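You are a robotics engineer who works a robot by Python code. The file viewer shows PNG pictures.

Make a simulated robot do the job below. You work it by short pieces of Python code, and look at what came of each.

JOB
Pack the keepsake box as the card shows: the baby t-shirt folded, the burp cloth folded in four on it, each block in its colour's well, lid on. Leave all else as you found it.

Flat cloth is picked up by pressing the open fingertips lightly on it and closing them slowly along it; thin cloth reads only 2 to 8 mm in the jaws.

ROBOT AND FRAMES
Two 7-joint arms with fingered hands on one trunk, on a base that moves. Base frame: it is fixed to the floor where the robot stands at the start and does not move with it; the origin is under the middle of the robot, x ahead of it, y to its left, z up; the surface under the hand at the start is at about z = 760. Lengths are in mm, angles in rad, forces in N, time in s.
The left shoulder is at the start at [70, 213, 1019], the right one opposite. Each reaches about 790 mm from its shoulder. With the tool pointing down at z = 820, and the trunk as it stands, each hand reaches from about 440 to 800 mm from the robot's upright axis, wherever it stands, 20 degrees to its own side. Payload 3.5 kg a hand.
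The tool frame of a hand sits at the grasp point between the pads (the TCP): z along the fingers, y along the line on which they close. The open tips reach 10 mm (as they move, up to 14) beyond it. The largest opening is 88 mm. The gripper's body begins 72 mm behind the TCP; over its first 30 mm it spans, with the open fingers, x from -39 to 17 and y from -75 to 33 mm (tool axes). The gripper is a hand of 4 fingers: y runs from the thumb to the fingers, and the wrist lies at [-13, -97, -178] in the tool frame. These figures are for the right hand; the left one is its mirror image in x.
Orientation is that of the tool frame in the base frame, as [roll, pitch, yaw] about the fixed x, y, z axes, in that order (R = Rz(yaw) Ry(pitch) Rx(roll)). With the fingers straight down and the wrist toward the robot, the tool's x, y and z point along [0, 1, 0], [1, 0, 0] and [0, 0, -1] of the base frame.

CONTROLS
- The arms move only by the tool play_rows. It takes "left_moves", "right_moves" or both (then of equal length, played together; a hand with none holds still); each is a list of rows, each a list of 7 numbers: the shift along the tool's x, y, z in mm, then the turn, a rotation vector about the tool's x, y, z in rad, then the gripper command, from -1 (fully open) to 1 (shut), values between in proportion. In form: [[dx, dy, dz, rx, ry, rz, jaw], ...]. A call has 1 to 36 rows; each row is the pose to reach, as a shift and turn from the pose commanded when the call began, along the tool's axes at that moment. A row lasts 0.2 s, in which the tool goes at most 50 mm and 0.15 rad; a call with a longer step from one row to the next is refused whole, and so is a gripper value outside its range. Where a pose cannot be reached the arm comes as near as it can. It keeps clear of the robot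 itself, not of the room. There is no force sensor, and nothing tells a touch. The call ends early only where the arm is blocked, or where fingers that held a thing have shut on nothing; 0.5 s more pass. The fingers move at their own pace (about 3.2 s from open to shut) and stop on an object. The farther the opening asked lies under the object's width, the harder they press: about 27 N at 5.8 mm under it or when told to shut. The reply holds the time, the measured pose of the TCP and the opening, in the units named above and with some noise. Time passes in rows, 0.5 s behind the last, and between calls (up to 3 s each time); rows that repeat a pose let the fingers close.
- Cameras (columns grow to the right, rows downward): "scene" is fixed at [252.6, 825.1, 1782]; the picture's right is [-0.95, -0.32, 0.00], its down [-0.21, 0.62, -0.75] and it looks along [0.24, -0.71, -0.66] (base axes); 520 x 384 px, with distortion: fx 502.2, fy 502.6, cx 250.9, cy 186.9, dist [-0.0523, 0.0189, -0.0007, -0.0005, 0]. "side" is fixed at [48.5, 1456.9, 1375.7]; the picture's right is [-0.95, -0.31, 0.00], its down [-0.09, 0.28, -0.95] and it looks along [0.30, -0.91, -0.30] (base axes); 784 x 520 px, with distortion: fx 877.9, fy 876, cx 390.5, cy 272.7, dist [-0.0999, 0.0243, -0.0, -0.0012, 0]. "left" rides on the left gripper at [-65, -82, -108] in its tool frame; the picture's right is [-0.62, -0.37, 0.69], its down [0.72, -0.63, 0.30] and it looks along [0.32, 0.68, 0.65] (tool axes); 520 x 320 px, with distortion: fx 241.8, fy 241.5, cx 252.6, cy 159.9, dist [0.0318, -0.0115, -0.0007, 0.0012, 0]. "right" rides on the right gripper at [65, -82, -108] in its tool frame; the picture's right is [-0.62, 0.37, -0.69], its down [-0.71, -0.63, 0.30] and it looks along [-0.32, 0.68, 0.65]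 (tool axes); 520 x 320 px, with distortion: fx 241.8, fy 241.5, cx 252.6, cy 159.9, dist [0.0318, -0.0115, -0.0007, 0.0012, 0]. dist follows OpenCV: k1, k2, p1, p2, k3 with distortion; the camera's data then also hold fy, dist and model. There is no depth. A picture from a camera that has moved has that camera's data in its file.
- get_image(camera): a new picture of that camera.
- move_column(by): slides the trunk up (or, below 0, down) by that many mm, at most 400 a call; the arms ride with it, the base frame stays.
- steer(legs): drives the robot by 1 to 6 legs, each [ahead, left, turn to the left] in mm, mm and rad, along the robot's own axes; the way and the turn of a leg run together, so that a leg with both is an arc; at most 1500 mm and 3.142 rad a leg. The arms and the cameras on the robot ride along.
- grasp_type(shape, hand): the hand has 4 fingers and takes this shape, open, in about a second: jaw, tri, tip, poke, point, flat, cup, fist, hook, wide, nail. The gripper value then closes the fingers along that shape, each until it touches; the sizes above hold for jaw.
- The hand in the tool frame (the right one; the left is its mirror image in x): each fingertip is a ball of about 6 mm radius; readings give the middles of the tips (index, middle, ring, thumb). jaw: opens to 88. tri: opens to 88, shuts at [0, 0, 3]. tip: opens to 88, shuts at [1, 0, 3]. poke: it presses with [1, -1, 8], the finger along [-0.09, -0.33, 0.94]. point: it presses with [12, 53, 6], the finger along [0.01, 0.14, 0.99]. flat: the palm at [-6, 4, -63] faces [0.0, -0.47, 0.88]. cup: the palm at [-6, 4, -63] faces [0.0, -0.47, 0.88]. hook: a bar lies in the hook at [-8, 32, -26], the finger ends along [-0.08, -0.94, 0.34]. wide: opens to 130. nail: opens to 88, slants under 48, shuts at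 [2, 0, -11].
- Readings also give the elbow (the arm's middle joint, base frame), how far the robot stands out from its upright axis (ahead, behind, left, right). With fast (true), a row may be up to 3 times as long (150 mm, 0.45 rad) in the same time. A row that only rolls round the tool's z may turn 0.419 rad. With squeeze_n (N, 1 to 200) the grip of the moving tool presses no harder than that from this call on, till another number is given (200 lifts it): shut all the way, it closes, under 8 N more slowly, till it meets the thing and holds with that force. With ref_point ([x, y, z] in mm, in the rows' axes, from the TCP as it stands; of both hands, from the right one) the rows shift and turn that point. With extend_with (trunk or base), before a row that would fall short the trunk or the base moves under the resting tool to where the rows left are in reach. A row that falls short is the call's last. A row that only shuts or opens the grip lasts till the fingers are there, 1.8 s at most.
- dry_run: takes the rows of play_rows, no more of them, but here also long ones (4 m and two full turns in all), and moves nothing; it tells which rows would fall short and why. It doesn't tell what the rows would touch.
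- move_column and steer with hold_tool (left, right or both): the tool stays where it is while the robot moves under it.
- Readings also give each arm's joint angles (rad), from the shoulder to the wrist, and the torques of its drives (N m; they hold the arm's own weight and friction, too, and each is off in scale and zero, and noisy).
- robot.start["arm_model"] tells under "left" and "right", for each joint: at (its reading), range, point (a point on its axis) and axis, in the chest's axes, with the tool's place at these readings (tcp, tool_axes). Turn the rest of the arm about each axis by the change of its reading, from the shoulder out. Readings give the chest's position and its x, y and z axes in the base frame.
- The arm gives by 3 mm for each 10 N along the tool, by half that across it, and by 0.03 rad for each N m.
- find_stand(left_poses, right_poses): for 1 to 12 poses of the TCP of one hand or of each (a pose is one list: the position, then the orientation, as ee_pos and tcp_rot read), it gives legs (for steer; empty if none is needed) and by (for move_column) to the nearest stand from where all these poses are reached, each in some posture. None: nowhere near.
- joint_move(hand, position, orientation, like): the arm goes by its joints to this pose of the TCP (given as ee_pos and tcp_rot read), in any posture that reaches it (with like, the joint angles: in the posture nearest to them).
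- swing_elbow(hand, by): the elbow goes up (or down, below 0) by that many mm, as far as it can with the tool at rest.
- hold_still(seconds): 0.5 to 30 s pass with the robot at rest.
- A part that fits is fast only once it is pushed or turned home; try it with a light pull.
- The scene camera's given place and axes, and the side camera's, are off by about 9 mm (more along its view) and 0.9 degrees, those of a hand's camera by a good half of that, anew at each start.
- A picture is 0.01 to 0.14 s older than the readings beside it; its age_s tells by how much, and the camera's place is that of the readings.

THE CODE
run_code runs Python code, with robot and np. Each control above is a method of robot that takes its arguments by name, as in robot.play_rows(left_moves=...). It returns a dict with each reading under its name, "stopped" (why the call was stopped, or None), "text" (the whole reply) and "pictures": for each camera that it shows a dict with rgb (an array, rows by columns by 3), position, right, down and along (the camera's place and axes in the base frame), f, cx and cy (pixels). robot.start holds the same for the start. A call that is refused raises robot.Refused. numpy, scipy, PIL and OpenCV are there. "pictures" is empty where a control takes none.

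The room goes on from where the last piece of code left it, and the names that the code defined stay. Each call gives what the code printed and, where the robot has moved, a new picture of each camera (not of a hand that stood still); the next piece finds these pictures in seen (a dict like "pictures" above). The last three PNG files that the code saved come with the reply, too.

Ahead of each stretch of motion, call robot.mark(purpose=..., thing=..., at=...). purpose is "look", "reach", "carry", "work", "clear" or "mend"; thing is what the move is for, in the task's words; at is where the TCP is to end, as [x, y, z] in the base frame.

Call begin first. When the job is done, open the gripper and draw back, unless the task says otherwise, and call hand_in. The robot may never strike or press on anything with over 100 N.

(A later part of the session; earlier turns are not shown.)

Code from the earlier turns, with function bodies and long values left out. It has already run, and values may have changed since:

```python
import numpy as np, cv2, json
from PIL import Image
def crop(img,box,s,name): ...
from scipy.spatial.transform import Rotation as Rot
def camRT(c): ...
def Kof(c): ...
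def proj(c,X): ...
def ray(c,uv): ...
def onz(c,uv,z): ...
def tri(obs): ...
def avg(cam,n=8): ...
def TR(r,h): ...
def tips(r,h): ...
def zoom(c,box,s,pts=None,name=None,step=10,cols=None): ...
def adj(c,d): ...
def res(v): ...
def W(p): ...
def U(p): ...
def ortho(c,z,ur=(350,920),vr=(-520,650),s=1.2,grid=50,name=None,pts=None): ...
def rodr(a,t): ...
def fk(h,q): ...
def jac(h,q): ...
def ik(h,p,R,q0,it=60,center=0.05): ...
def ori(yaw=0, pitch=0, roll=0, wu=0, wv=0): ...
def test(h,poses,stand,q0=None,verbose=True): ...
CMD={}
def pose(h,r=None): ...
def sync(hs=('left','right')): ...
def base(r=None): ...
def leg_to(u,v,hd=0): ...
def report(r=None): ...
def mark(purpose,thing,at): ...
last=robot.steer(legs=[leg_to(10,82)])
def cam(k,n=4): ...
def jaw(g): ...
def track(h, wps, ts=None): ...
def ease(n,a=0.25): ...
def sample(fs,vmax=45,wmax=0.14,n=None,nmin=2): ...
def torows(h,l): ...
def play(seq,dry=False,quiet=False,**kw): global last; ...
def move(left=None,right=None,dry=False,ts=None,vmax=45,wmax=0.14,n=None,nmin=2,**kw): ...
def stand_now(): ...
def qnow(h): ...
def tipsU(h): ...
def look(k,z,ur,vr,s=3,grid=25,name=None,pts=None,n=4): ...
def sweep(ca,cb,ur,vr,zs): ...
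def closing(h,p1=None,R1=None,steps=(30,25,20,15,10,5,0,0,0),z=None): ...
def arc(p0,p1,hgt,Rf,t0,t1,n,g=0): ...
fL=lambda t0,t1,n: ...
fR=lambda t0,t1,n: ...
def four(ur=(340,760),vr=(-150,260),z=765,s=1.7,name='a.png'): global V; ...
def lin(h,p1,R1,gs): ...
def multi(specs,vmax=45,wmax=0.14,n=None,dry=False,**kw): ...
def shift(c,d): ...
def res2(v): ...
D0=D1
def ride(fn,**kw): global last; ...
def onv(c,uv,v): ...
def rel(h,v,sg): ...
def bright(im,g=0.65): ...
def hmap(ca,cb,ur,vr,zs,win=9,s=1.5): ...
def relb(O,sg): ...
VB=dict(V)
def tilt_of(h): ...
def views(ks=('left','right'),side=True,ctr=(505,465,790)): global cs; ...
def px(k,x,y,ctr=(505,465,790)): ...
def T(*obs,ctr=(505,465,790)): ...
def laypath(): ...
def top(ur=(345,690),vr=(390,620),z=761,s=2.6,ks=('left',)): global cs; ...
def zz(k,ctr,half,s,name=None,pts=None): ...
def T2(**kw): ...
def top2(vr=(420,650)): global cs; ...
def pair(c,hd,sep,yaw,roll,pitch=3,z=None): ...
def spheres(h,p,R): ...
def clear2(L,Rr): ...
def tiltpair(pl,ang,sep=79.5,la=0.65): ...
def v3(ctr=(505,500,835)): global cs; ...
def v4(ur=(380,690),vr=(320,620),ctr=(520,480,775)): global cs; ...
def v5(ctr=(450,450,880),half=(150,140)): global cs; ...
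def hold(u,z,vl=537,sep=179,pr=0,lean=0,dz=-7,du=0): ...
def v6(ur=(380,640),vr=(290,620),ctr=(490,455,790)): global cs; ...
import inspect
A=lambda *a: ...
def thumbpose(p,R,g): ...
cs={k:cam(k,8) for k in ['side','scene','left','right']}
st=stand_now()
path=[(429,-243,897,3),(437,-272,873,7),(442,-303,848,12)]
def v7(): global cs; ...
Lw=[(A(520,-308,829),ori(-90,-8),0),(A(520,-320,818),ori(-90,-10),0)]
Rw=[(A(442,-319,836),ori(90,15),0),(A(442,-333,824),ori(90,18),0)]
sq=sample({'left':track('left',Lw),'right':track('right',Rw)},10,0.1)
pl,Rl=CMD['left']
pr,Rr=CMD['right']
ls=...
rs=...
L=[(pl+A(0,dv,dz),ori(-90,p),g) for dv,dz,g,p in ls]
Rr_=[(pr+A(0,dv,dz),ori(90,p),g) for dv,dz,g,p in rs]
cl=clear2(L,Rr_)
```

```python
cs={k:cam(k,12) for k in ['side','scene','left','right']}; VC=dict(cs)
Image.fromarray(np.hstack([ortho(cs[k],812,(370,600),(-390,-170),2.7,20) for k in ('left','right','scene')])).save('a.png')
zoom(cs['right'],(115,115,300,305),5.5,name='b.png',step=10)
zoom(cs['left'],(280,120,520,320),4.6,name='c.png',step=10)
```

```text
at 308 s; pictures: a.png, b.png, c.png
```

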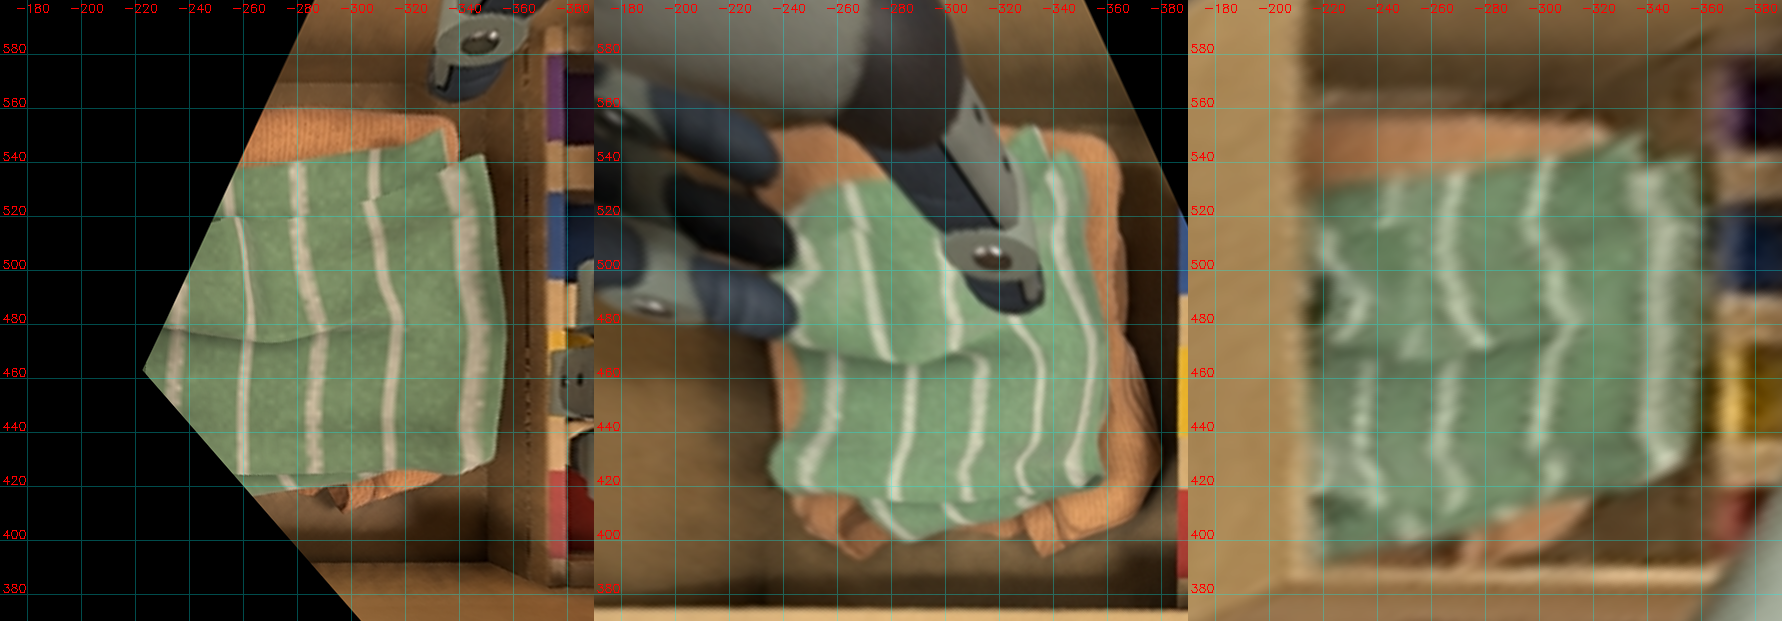

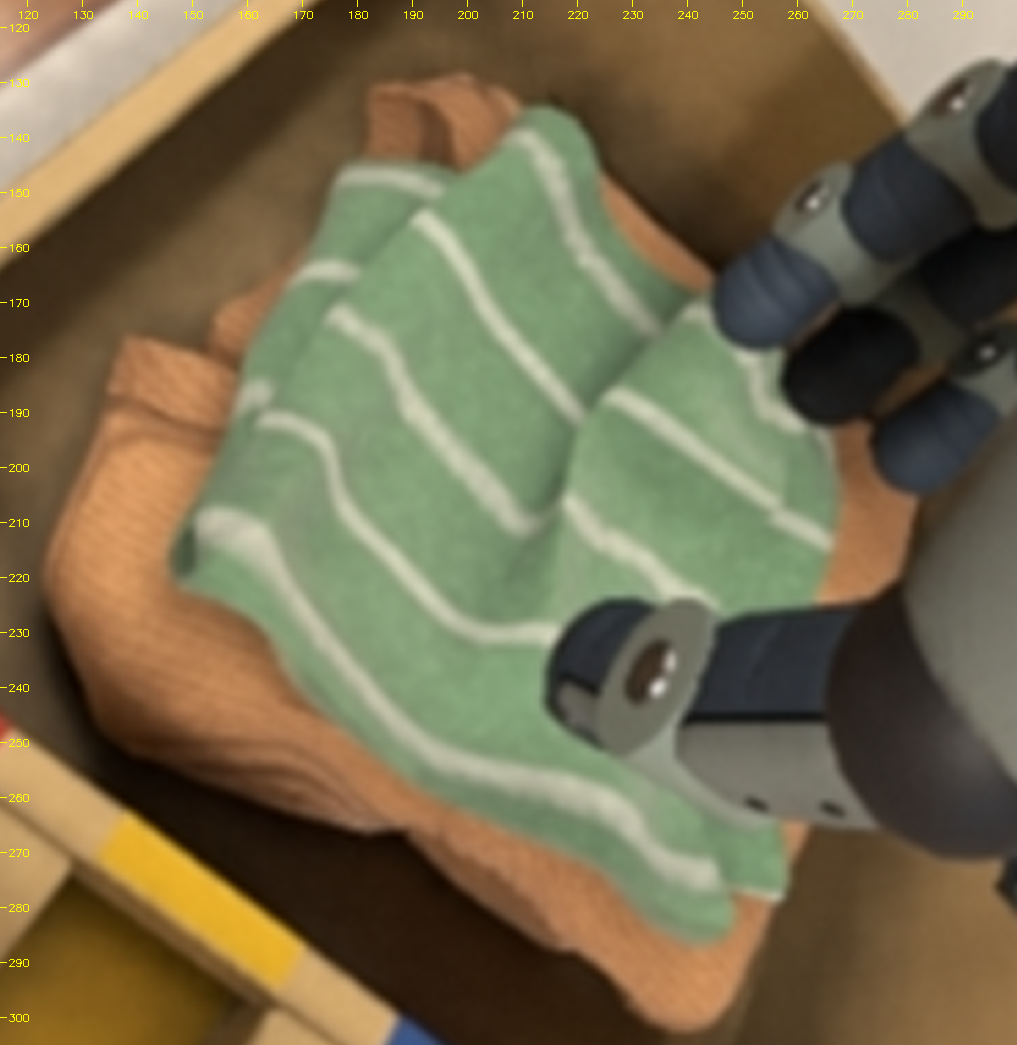

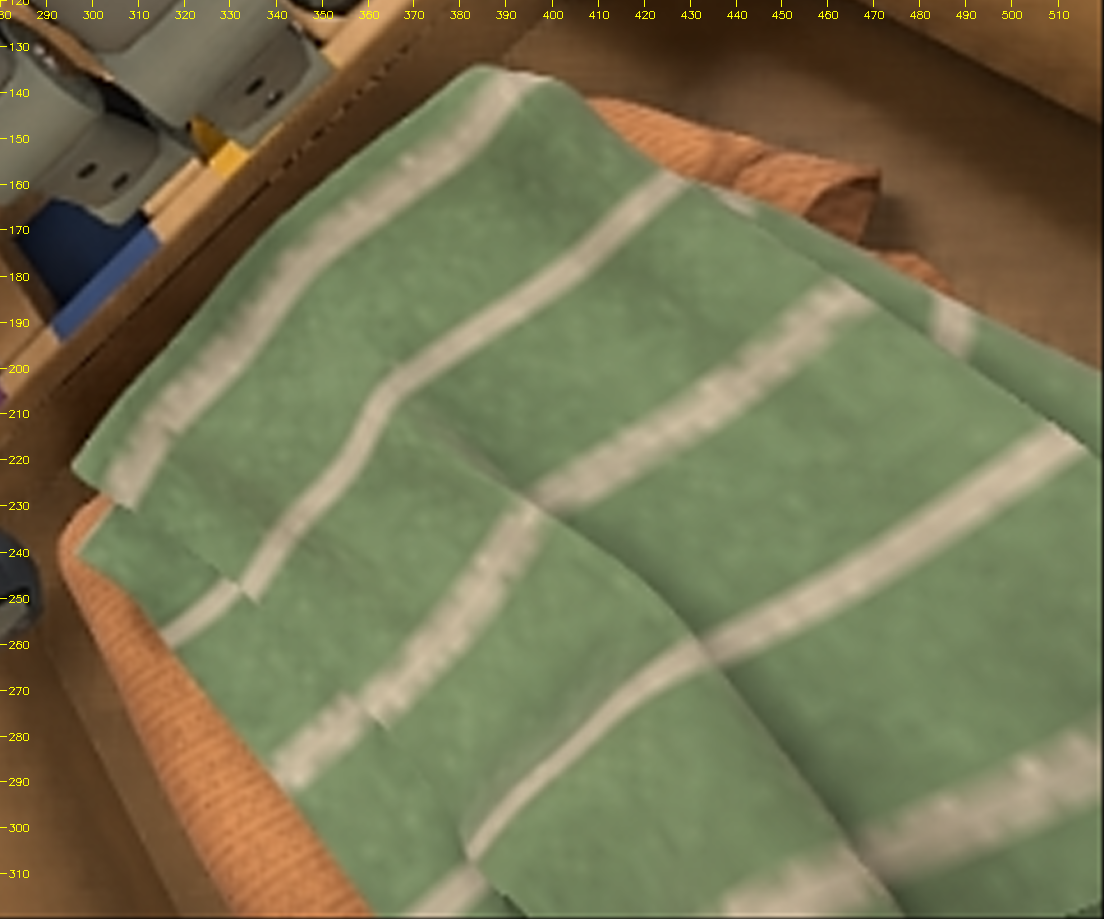

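```python
zoom(cs['right'],(0,190,230,320),6,name='a.png',step=10)
zoom(cs['left'],(215,15,435,250),4.6,name='b.png',step=10)
print(type(VB),VB.keys() if isinstance(VB,dict) else len(VB))
ims=[]
for c in (cs['right'],cs['left'],VB['left'],VB['right']):
    ims.append(ortho(c,803,(360,620),(-460,-350),3.6,10))
Image.fromarray(np.hstack(ims)).save('c.png')
for c in (cs['right'],cs['left'],VB['left'],VB['right']): print(U(np.array(c['position'])).round(0))
```

```text
<class 'dict'> dict_keys(['scene', 'side', 'left', 'right'])
[ 377. -432. 1014.]
[ 449. -233. 1015.]
[ 413. -238. 1043.]
[ 415. -325. 1037.]
at 308 s; pictures: a.png, b.png, c.png
```

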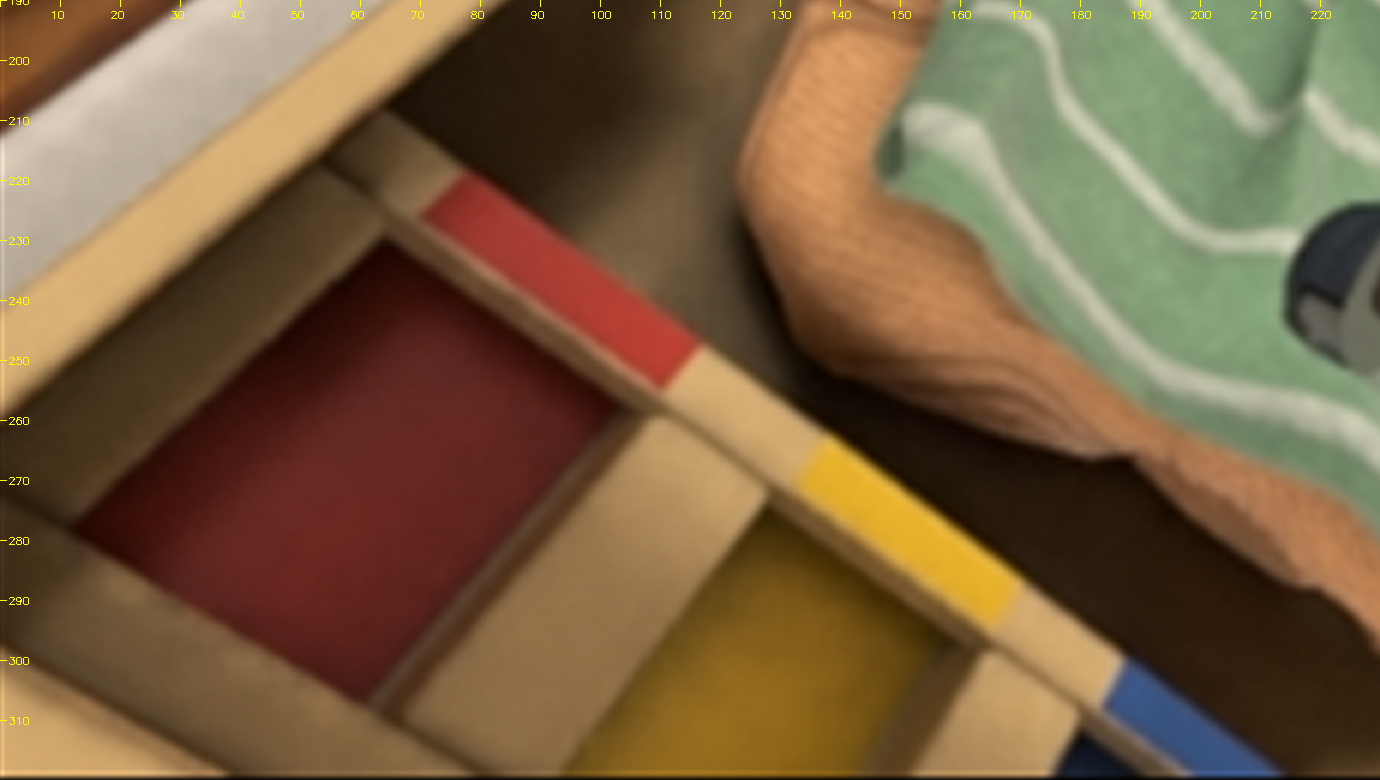

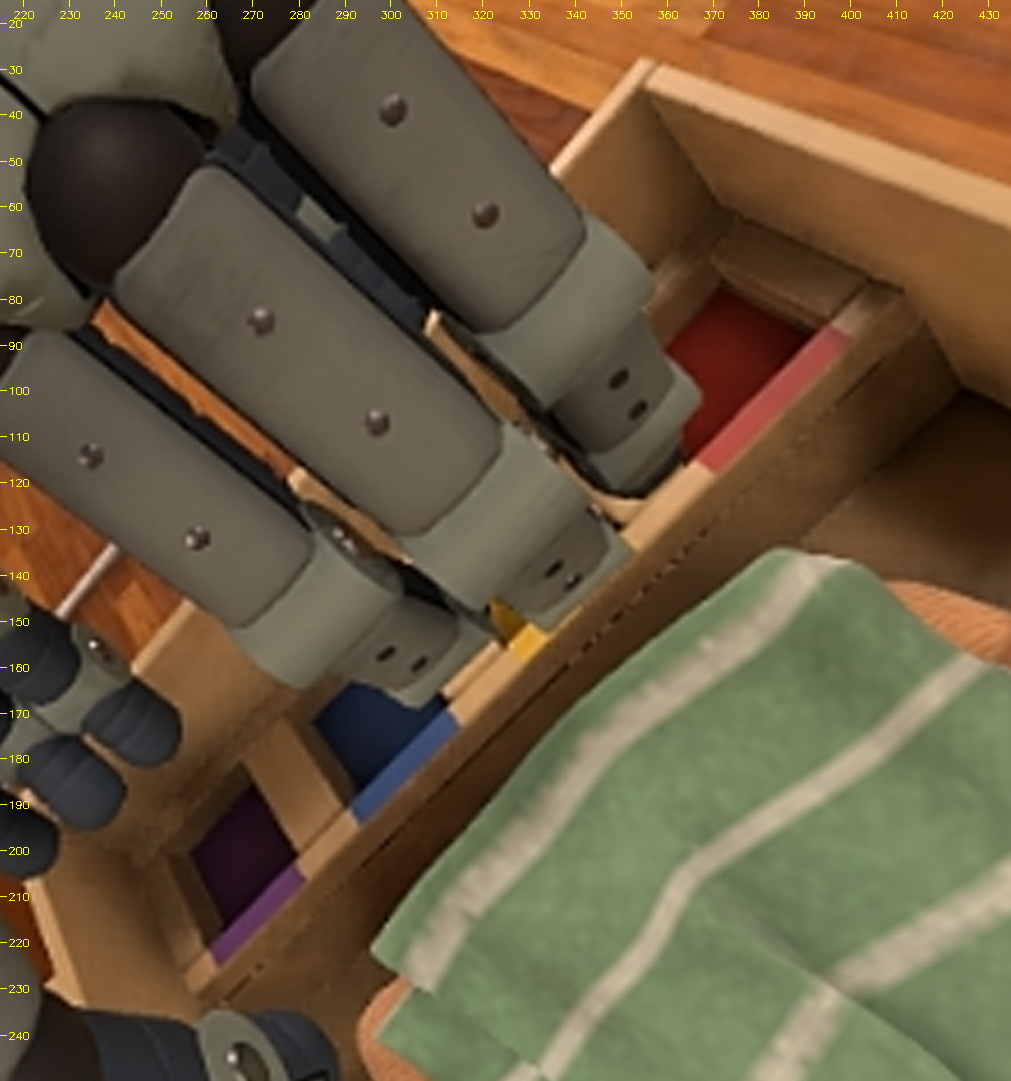

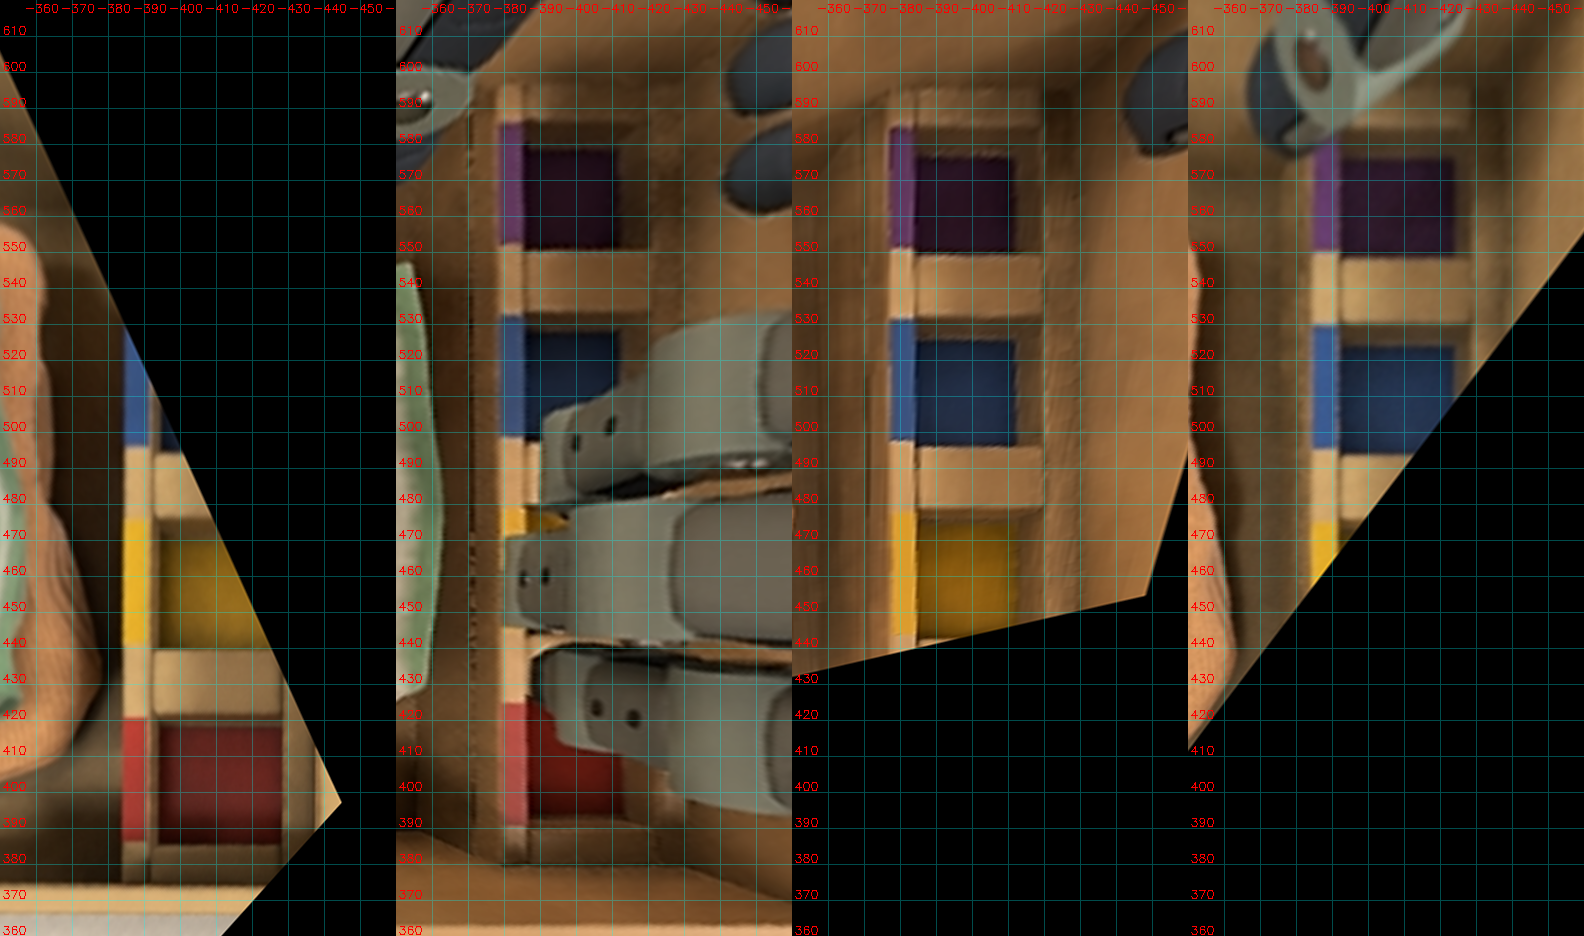

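```python
c=cs['right']; p,R=pose('right')
def toolimg(c,h,x,yr=(-70,70),zr=(-80,20),s=7):
    p,R=pose(h)
    ys=yr[0]+np.arange(int((yr[1]-yr[0])*s))/s; zs=zr[0]+np.arange(int((zr[1]-zr[0])*s))/s
    Y,Z=np.meshgrid(ys,zs); P=np.stack([np.full_like(Y,x),Y,Z],-1)@R.T+p
    uv=np.nan_to_num(proj(c,W(P)),nan=-99).astype(np.float32)
    im=cv2.remap(c['rgb'],uv[...,0],uv[...,1],cv2.INTER_CUBIC); ov=im.copy()
    for y in range(yr[0],yr[1],10): q=int((y-yr[0])*s); cv2.line(ov,(q,0),(q,im.shape[0]),(0,255,255),1)
    for z in range(zr[0],zr[1],10): q=int((z-zr[0])*s); cv2.line(ov,(0,q),(im.shape[1],q),(0,255,255),1)
    im=cv2.addWeighted(ov,0.3,im,0.7,0)
    for y in range(yr[0],yr[1],10): cv2.putText(im,str(y),(int((y-yr[0])*s)-8,12),0,0.4,(255,0,0),1)
    for z in range(zr[0],zr[1],10): cv2.putText(im,str(z),(2,int((z-zr[0])*s)-2),0,0.4,(255,0,0),1)
    return im
Image.fromarray(np.hstack([toolimg(c,'right',0,(-70,0)),toolimg(c,'right',7,(-70,0)),toolimg(c,'right',6,(0,70)),toolimg(c,'right',14,(0,70))])).save('a.png')
zz('side',(480,-335,935),(42,36),12,'b.png')
print(last['right_fingertips'],last['left_fingertips'])
```

```text
[[4.7, 23.8, 4.1], [-8.9, 24.0, 2.9], [-22.9, 24.4, 0.7], [-0.7, -24.0, 2.9]] [[-5.1, 28.5, 2.5], [9.2, 27.9, 2.8], [23.1, 29.1, 0.3], [0.1, -28.3, 2.6]]
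at 308 s; pictures: a.png, b.png
```

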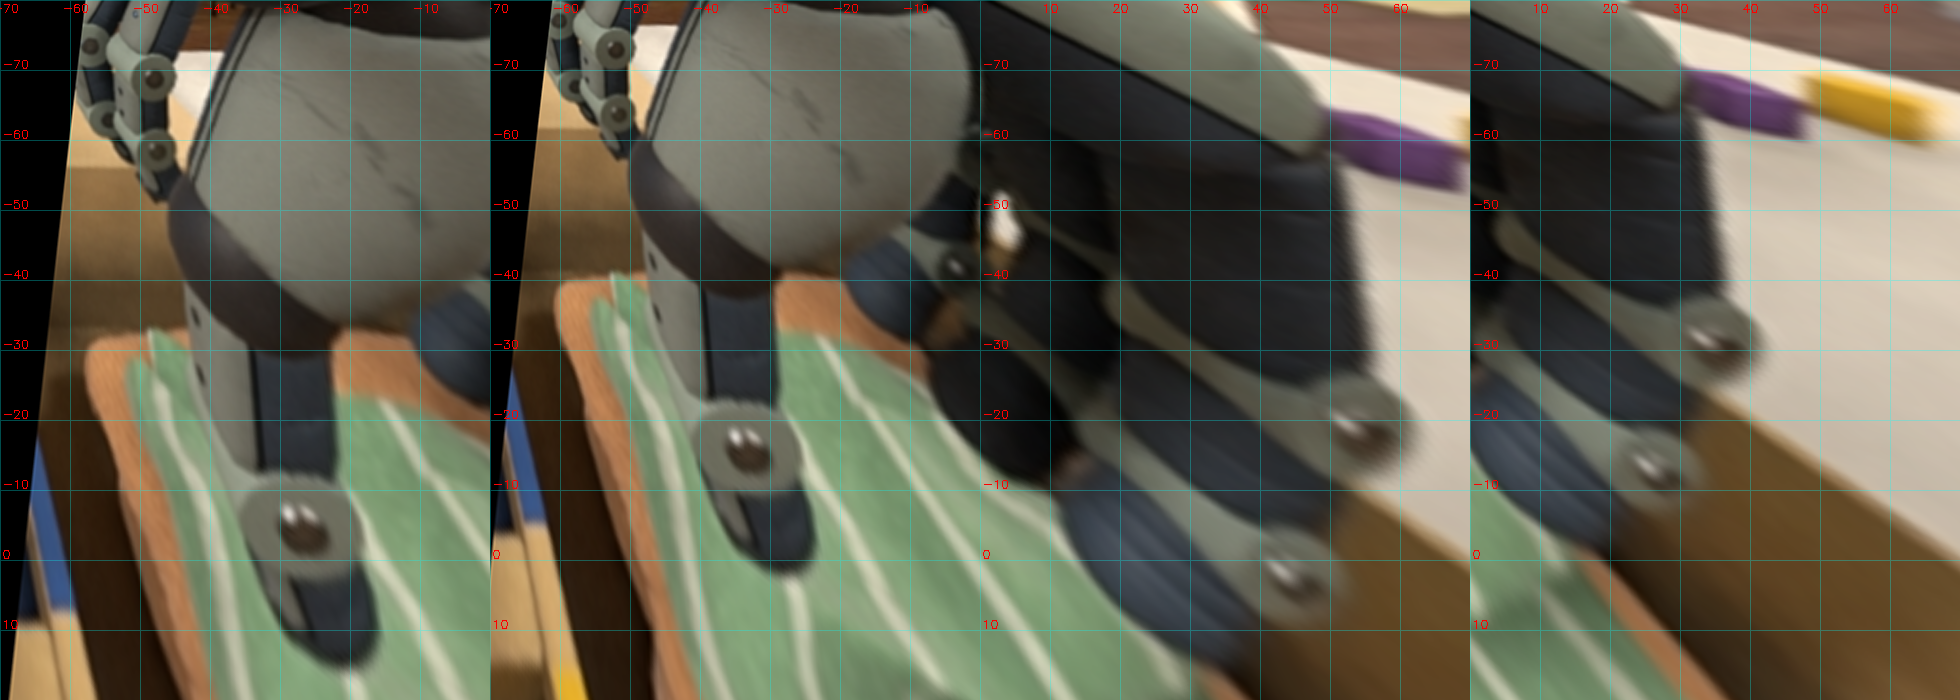

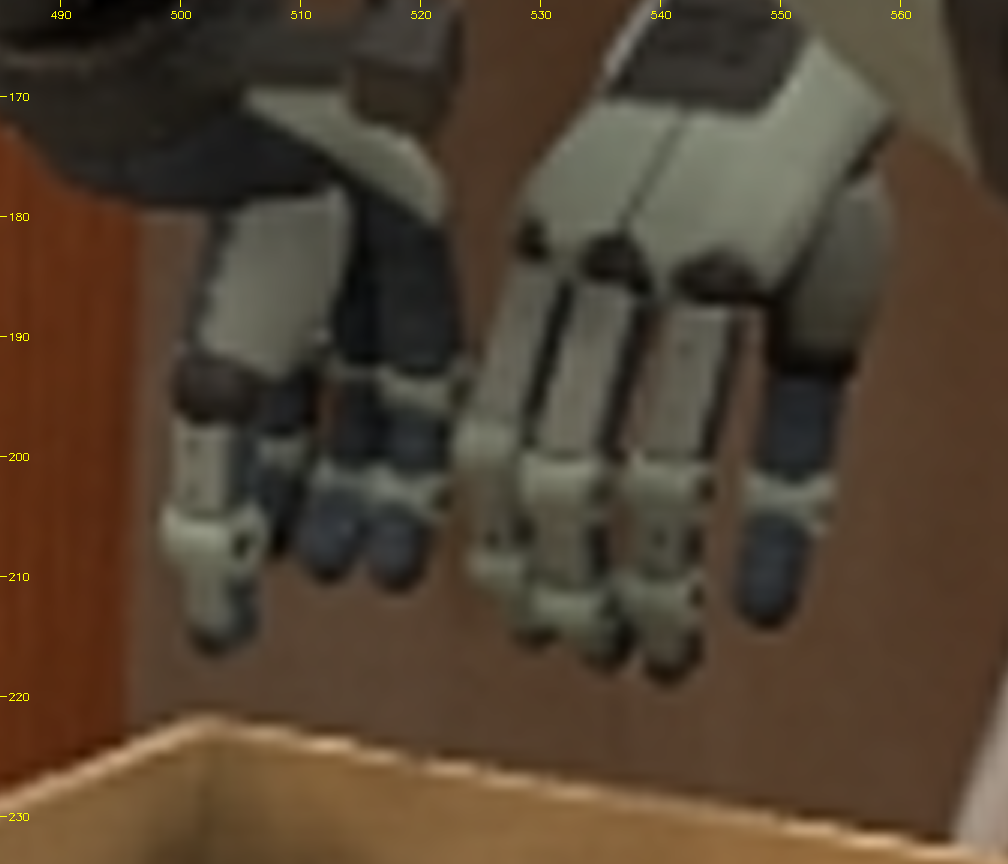

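```python
cs={k:cam(k,12) for k in ['side','scene']}
B0={'blue':(412,277),'red':(520,247),'purple':(684,305),'yellow':(675,407)}
rows=[]
for k in ('scene','side'):
    rows.append(np.hstack([ortho(cs[k],790,(u-40,u+40),(v-40,v+40),5,10) for u,v in B0.values()]))
Image.fromarray(np.vstack(rows)).save('a.png')
zz('side',(560,320,775),(115,40),7,'b.png')
print(D0)
```

```text
{'scene': array([ 3.329,  2.682, -5.159,  0.004, -0.009,  0.017]), 'side': array([-4.441,  0.034, -6.19 ,  0.007, -0.005,  0.   ]), 'left': array([ 2.003, -1.432, -6.415, -0.004, -0.007,  0.   ]), 'right': array([-0.367,  3.045, -0.76 , -0.002, -0.001, -0.004])}
at 308 s; pictures: a.png, b.png
```

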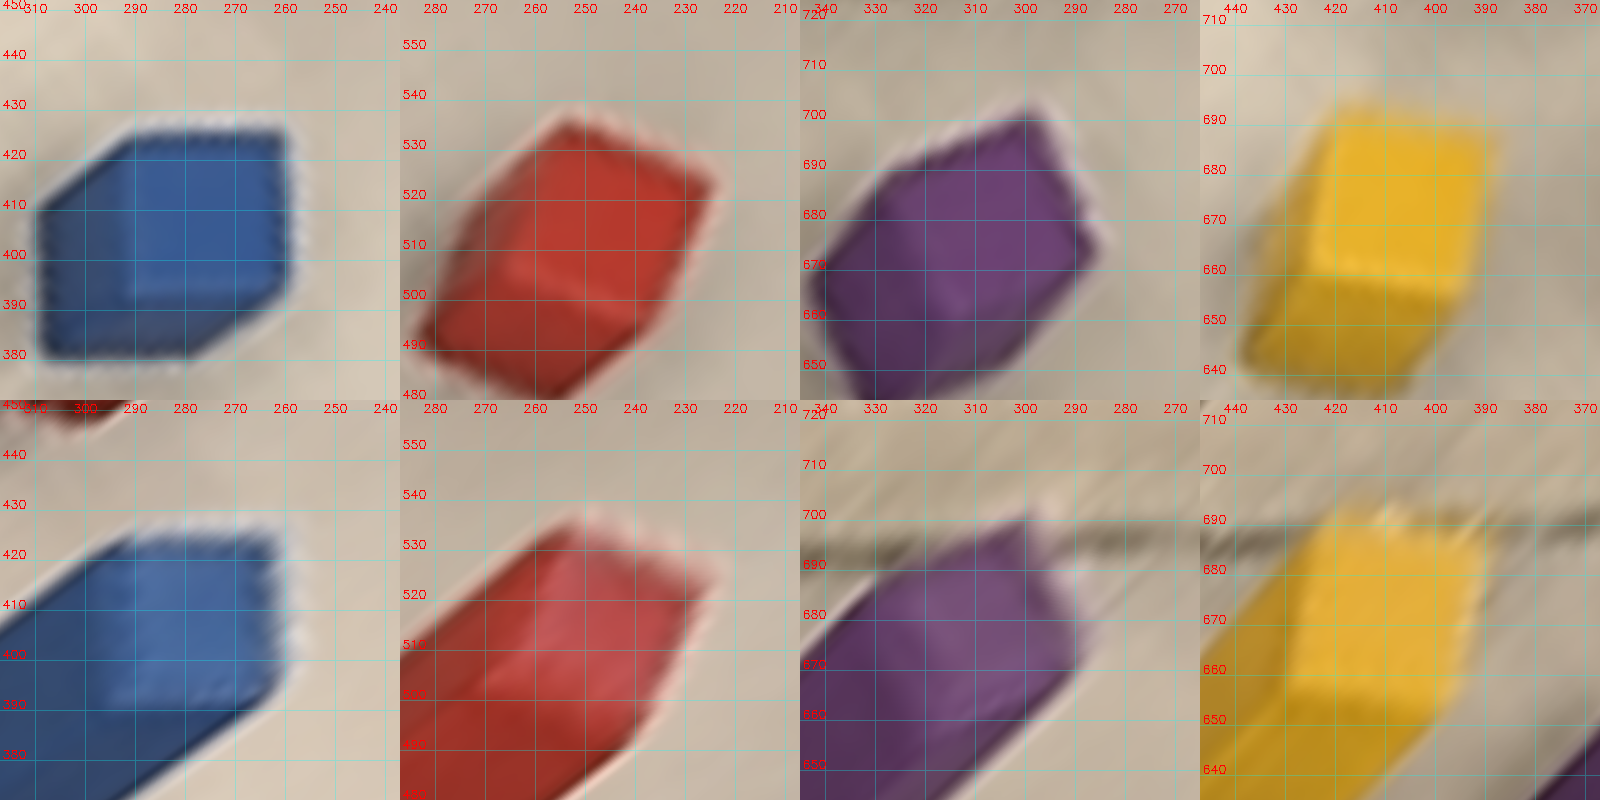

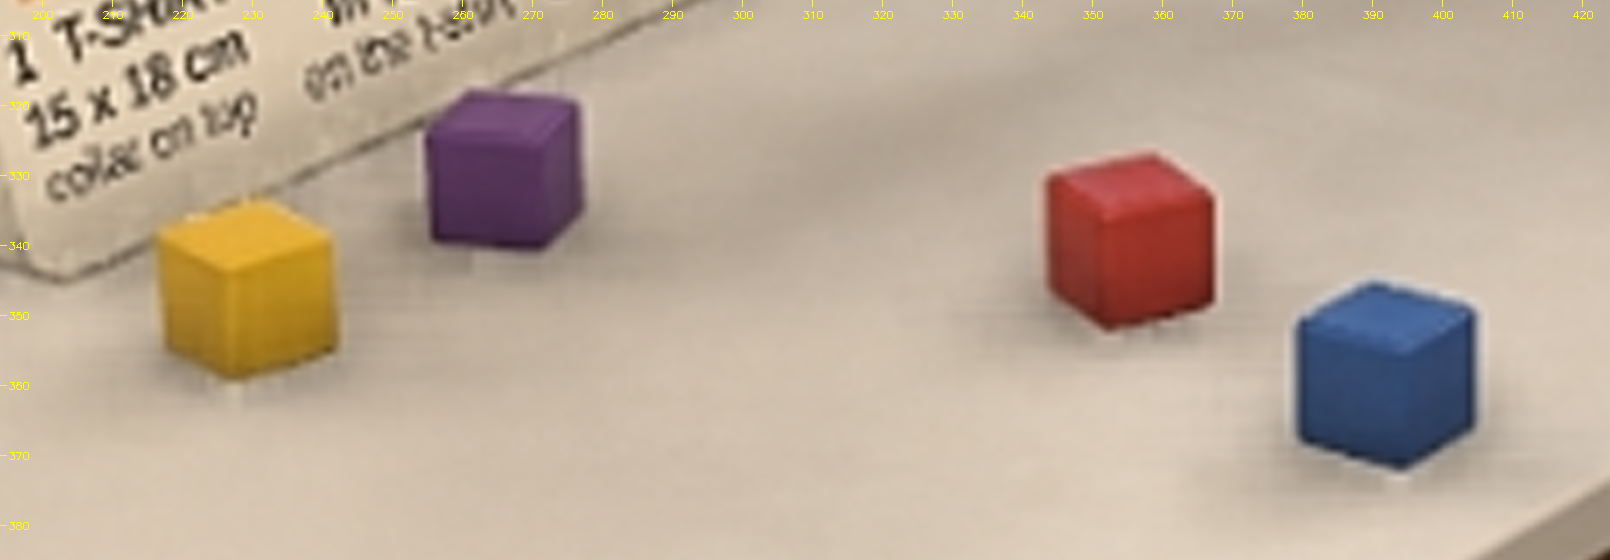

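```python
def gpose(h,ctr,ztop,yaw,pitch,d=6.5,xoff=1.0,roll=0):
    # TCP pose for a block with top centre ctr/ztop: upper tip centre d below the top; block centre xoff toward the index side
    R=ori(yaw,pitch,roll); sg=1 if h=='right' else -1
    mid=A(ctr[0],ctr[1],ztop-d-22*np.tan(np.radians(abs(pitch))))
    return mid-R@A(sg*xoff,0,3.2),R
gl=gpose('left',(682,306),789,-66,16); gr=gpose('right',(513,240),791,67,-16)
print(gl[0],gr[0])
st=(50,230,0,1020)
up=A(0,0,48)
test('left',[(gl[0]+up,gl[1]),gl],st,qnow('left')); test('right',[(gr[0]+up,gr[1]),gr],st,qnow('right'))
print(clear2([gl],[gr]))
mark('reach','purple block and red block',gr[0]+up)
ride(robot.steer,legs=[leg_to(50,230)])
pl=CMD['left'][0]; pr=CMD['right'][0]
fs={'left':track('left',[((pl+gl[0])/2+A(5,5,35),ori(-76,9),50),(gl[0]+up,gl[1],50)],[0.5,1]),
    'right':track('right',[((pr+gr[0])/2+A(-8,-12,35),ori(80,-5),48),(gr[0]+up,gr[1],50)],[0.55,1])}
sq=sample(fs,32,0.12); cl=clear2(sq['left'],sq['right']); print(cl)
assert min(cl)>8
play(sq)
def v8(cl_,cr_):
    global cs
    cs={k:cam(k,8) for k in ['side','scene','left','right']}
    Image.fromarray(np.hstack([zz('left',cl_,(70,70),5.5),zz('right',cr_,(70,70),5.5)])).save('a.png')
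    Image.fromarray(np.hstack([zz('side',cl_,(35,35),10),zz('side',cr_,(35,35),10)])).save('b.png')
v8((682,306,785),(513,243,785))
```

```text
[682.555 307.213 779.268] [514.265 240.421 781.268]
left [683. 307. 827.] err 0.0 0.000 q [ 1.88  0.44  0.78  1.18 -0.04 -0.59 -1.36] marg 0.84 j2 elbow [ 386.  551. 1084.]
left [683. 307. 779.] err 0.0 0.000 q [ 1.76  0.43  0.78  1.13 -0.08 -0.55 -1.4 ] marg 0.83 j2 elbow [ 393.  547. 1054.]
right [514. 240. 829.] err 0.0 0.000 q [ 2.15  0.18  0.98  1.67  0.66 -0.38 -1.11] marg 0.58 j2 elbow [ 373.  -10. 1168.]
right [514. 240. 781.] err 0.0 0.000 q [ 2.04  0.16  0.95  1.67  0.63 -0.28 -1.13] marg 0.56 j2 elbow [ 388.   -7. 1140.]
[63]
t 310.9 stopped None base [ 49.651 229.314  -0.007] chest z 1019.9
left [603.9 120.1 905.4] meas-cmd [-0.5 -0.3 -0.2] rot 0.007 gap 42.6 
   q [ 2.08 -0.06  0.83  1.02  0.12 -0.89 -1.25] tau [15.62, 1.4, 4.09, -3.76, -0.8, 0.15, 0.02] 
   tips [[-5.1, 28.5, 2.5], [9.2, 27.9, 2.8], [23.1, 29.1, 0.3], [0.1, -28.3, 2.6]]
right [525.9  95.5 907.2] meas-cmd [-0.6 -2.2 -0.1] rot 0.006 gap 34.0 
   q [ 2.34  0.69  0.82  1.74  0.52 -0.8  -1.76] tau [13.1, -2.77, 5.96, -2.76, -0.75, -0.08, -0.02] 
   tips [[4.7, 23.8, 4.1], [-8.9, 24.0, 2.9], [-22.9, 24.4, 0.7], [-0.7, -24.0, 2.9]]
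[27, 40, 57, 71, 75, 75, 71, 66, 63]
rows 9
t 314.0 stopped None base [ 49.62  229.409  -0.007] chest z 1019.4
left [681.6 306.8 828.7] meas-cmd [-0.9 -0.4  1.4] rot 0.010 gap 49.7 
   q [ 1.93  0.45  0.73  1.25 -0.07 -0.55 -1.32] tau [16.58, -2.07, 5.13, -2.74, -1.15, 0.15, 0.0] 
   tips [[-4.7, 30.0, 2.6], [9.5, 31.0, 3.0], [23.3, 31.1, 0.9], [0.0, -31.9, 2.9]]
right [514.9 237.5 829.4] meas-cmd [ 0.7 -2.9  0.1] rot 0.008 gap 49.7 
   q [ 2.17  0.18  0.98  1.71  0.65 -0.37 -1.08] tau [14.54, 1.52, 5.42, -3.18, -0.57, 0.08, 0.0] 
   tips [[4.8, 30.0, 4.8], [-8.5, 31.2, 2.4], [-22.8, 30.9, 0.7], [-0.6, -32.3, 3.1]]
at 314 s; pictures: scene, right, left, side, a.png, b.png
```

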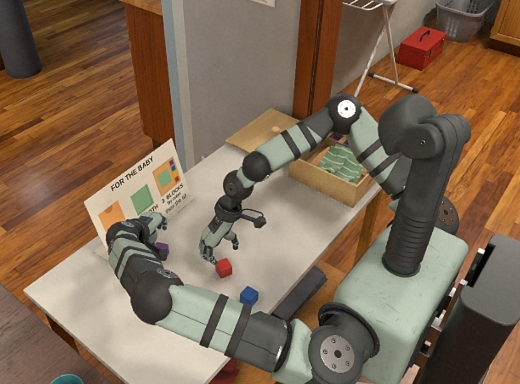

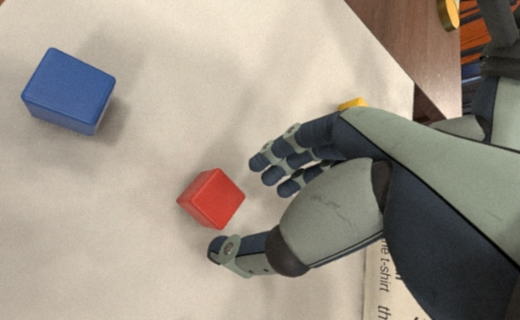

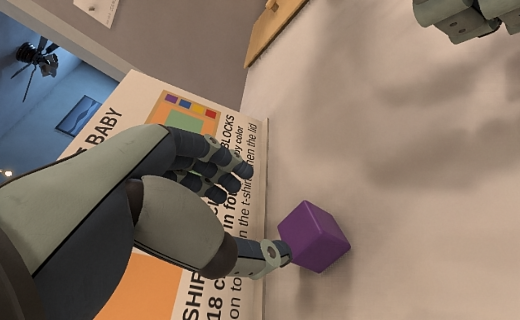

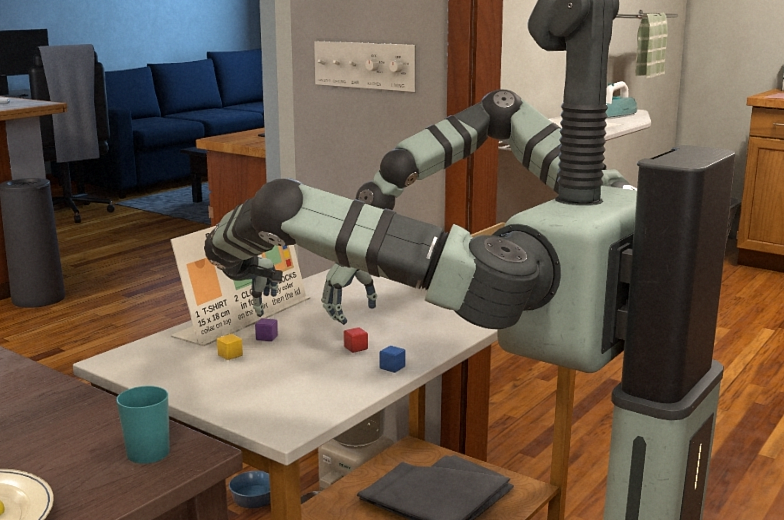

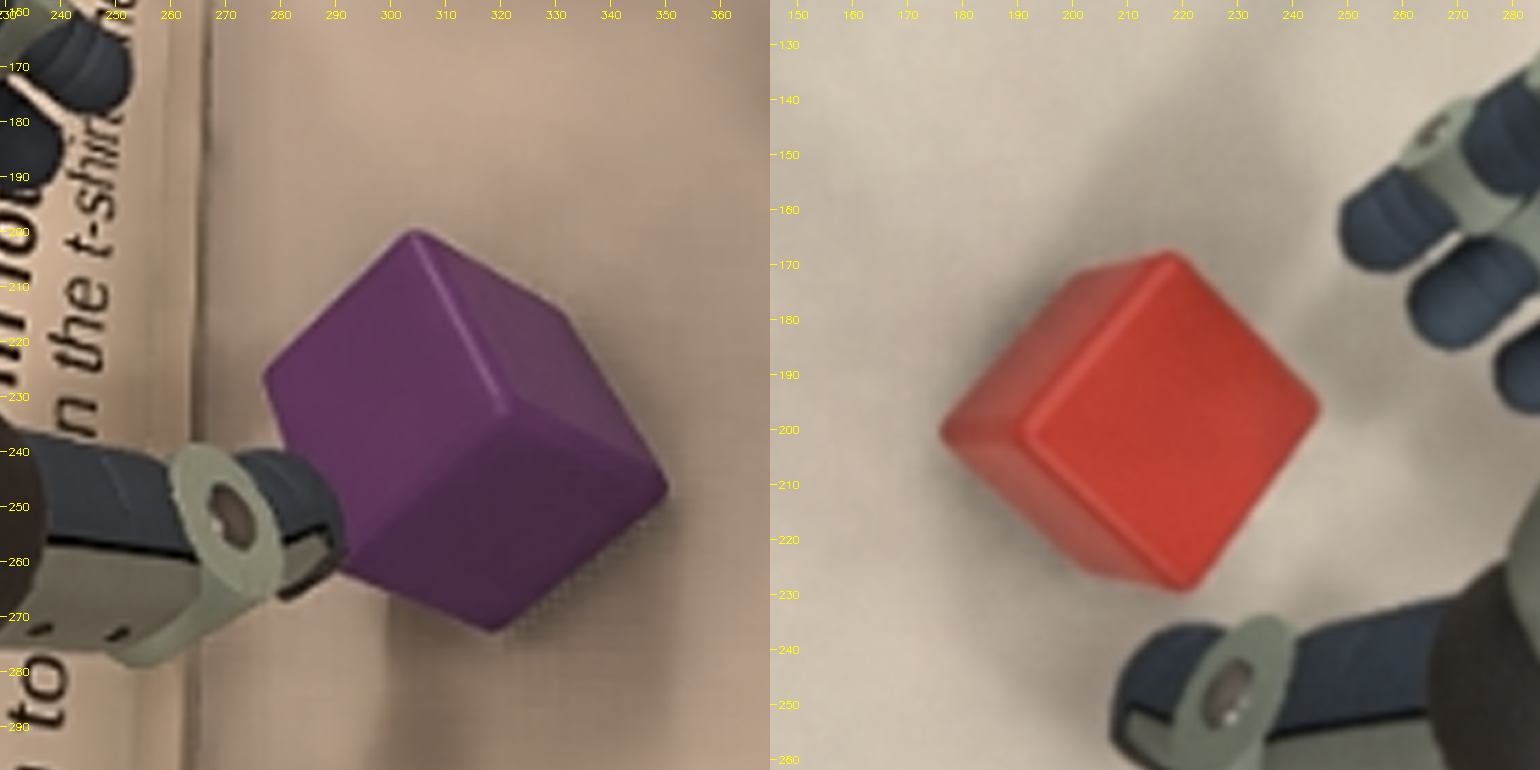

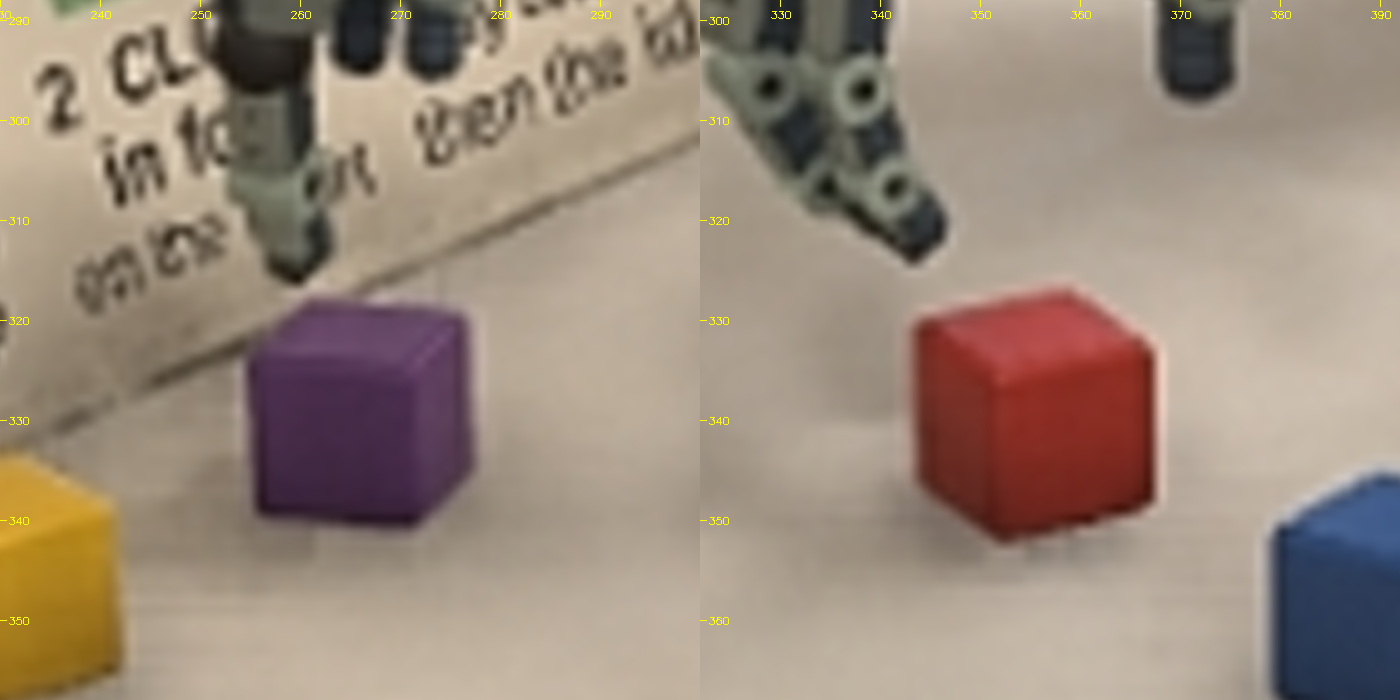

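```python
from scipy.optimize import least_squares
from scipy.spatial import ConvexHull
import itertools
HUE={'red':3,'purple':152,'yellow':21,'blue':111}
def blockmask(c,col,ctr,rad,S=4):
    pp=proj(c,W(np.array([ctr],float)))[0]; x0,y0=int(pp[0]-rad),int(pp[1]-rad)
    im=cv2.warpAffine(c['rgb'],np.array([[S,0,-x0*S],[0,S,-y0*S]],float),(2*rad*S,2*rad*S),flags=cv2.INTER_CUBIC).astype(np.float32)
    r,g,b=im[...,0],im[...,1],im[...,2]; t=r+g+b+10
    sc={'red':(r-g)/t,'purple':(b-g)/t,'yellow':(g-b)/t,'blue':(b-r)/t}[col]
    m0=sc[rad*S-6:rad*S+6,rad*S-6:rad*S+6].mean()
    return im,sc,(x0,y0,S),m0
def cubepts(x,size,r=1.5,tilt=None):
    R=Rot.from_euler('z',x[3],degrees=True).as_matrix()
    if tilt is not None: R=Rot.from_rotvec([tilt[0],tilt[1],0]).as_matrix()@R
    k=np.array(list(itertools.product((-1,1),repeat=3)),float)
    dirs=np.array([[1,0,0],[0,1,0],[0,0,1],[.707,.707,0],[.707,0,.707],[0,.707,.707],[.577,.577,.577]])
    P=np.concatenate([kk*((size/2-r)+r*dirs) for kk in k]); return P@R.T+np.array(x[:3])
def edgefit(c,model,x0,score=None,search=4,it=4,sig=None,step=2.0):
    # model(x)-> (N,2) polygon in the picture; moves its sides onto the strongest edges of score
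    x=np.array(x0,float)
    from scipy.ndimage import map_coordinates,gaussian_filter
    sc=gaussian_filter(score,(0.5,0.5,0))
    for k in range(it):
        poly=model(x); Q=[]
        for a,b in zip(poly,np.roll(poly,-1,0)):
            L=np.linalg.norm(b-a)
            if L<5: continue
            d=(b-a)/L; n=np.array([d[1],-d[0]])
            for s in np.arange(2,L-2,step):
                ts=np.arange(-search,search+.01,0.1); P=a+d*s+ts[:,None]*n
                if P.min()<1 or P[:,0].max()>sc.shape[1]-2 or P[:,1].max()>sc.shape[0]-2: continue
                v=np.stack([map_coordinates(sc[...,j],[P[:,1],P[:,0]],order=1) for j in range(sc.shape[2])],1)
                g=np.linalg.norm(v[10:]-v[:-10],axis=1); w=np.clip(g-0.75*g.max(),0,None); i=g.argmax(); w[abs(np.arange(len(g))-i)>10]=0
                if g.max()>10: Q.append(a+d*s+n*((ts[5:-5]*w).sum()/w.sum()))
        Q=np.array(Q)
        def res(y):
            poly=model(y); a=poly; b=np.roll(poly,-1,0); d=b-a; L=np.linalg.norm(d,axis=1,keepdims=True)+1e-9; n=np.stack([d[:,1],-d[:,0]],1)/L
            r=((Q[:,None]-a[None])*n[None]).sum(-1).max(1)
            return np.r_[r,(y-x0)/np.array(sig)]
        o=least_squares(res,x,loss='cauchy',f_scale=0.35); x=o.x; search=max(1.5,search*0.6)
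    r=res(x)[:len(Q)]
    return x,Q,(np.abs(r)<0.5).mean()
def hullof(c,P):
    uv=proj(c,W(P)); return uv[ConvexHull(uv).vertices]
def fitcube(c,x0,size=32,zsig=30,search=8,tilt=False,show=True,half=60,s=6):
    if tilt: model=lambda x:hullof(c,cubepts(x,size,tilt=x[4:6])); x0=np.r_[x0[:4],0,0]; sig=[30,30,zsig,30,.2,.2]
    else: model=lambda x:hullof(c,cubepts(x,size)); sig=[30,30,zsig,30]
    x,Q,q=edgefit(c,model,np.array(x0,float),c['rgb'].astype(np.float32),search,5,sig,step=1.0)
    pp=proj(c,W(x[None,:3]))[0]; box=(int(pp[0]-half),int(pp[1]-half),int(pp[0]+half),int(pp[1]+half)); im=zoom(c,box,s)
    cv2.polylines(im,[np.round((model(x)-box[:2])*s).astype(np.int32)],True,(0,255,0),1)
    print('cube',np.round(x,2),'inl %.2f'%q); return x,im
ims=[]
for k,x0 in (('left',(682,306,773,24)),('right',(513,240,775,-23))):
    for size in (31,32,33): x,im=fitcube(cs[k],x0,size)
    x,im=fitcube(cs[k],x0,32); ims.append(im)
for k,x0 in (('side',(682,306,775,24)),('side',(513,245,775,-23)),('side',(409,276,775,0)),('side',(674,408,775,-11))):
    for size in (31,32,33): fitcube(cs[k],x0,size,zsig=0.01,search=2)
Image.fromarray(np.hstack(ims)).save('a.png')
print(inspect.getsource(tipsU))
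Image.fromarray(np.hstack([zoom(cs[k],(190,130,310,280),5.5,pts=W(tipsU(k))) for k in ('left','right')])).save('b.png')
```

```text
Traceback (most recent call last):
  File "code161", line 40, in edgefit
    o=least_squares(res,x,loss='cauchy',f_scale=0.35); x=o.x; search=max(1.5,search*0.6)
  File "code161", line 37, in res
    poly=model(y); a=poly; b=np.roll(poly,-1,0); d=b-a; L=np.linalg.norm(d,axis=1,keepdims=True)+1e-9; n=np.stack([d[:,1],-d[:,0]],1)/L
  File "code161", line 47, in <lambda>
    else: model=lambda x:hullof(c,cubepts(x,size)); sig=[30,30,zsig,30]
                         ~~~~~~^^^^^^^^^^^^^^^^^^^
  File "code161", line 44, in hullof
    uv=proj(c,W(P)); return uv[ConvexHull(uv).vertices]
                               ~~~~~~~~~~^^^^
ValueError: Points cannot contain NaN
at 314 s; pictures: none, as the robot has not moved
```

```python
_ls=least_squares
def least_squares(f,x,**kw):
    x=np.array(x,float); o=_ls(lambda d:f(x+d),np.zeros(len(x)),diff_step=None,jac=lambda d:np.stack([(f(x+d+e)-f(x+d-e))/2e-3 for e in np.eye(len(x))*1e-3],1),**kw); o.x=x+o.x; return o
ims=[]
for k,x0 in (('left',(682,306,773,24)),('right',(513,240,775,-23))):
    for size in (31,33,32): x,im=fitcube(cs[k],x0,size)
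    ims.append(im)
for k,x0 in (('side',(682,306,775,24)),('side',(513,245,775,-23)),('side',(409,276,775,0)),('side',(674,408,775,-11))):
    for size in (31,32,33): fitcube(cs[k],x0,size,zsig=0.01,search=2)
Image.fromarray(np.hstack(ims)).save('a.png')
Image.fromarray(np.hstack([zoom(cs[k],(190,130,310,280),5.5,pts=W(tipsU(k))) for k in ('left','right')])).save('b.png')
```

```text
cube [674.98 311.43 780.98  24.36] inl 0.98
cube [681.93 306.78 772.21  24.38] inl 0.98
cube [678.45 309.11 776.59  24.37] inl 0.98
cube [507.92 237.03 790.79 -23.09] inl 0.98
cube [512.72 238.48 779.91 -23.1 ] inl 0.97
cube [510.32 237.76 785.34 -23.1 ] inl 0.98
cube [675.87 312.36 775.    13.75] inl 0.67
cube [677.38 310.83 775.    19.22] inl 0.80
cube [677.98 310.29 775.    23.55] inl 0.96
cube [510.33 251.8  775.   -10.56] inl 0.70
cube [511.62 250.28 775.   -16.02] inl 0.68
cube [512.53 249.23 775.   -22.43] inl 1.00
cube [407.33 280.85 775.   -10.95] inl 0.52
cube [407.27 280.34 775.    -5.27] inl 0.77
cube [407.48 279.89 775.     4.62] inl 1.00
cube [668.24 413.48 775.    -3.22] inl 0.60
cube [670.79 411.32 775.    -6.36] inl 0.76
cube [671.38 410.83 775.   -12.72] inl 0.94
at 314 s; pictures: a.png, b.png
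```

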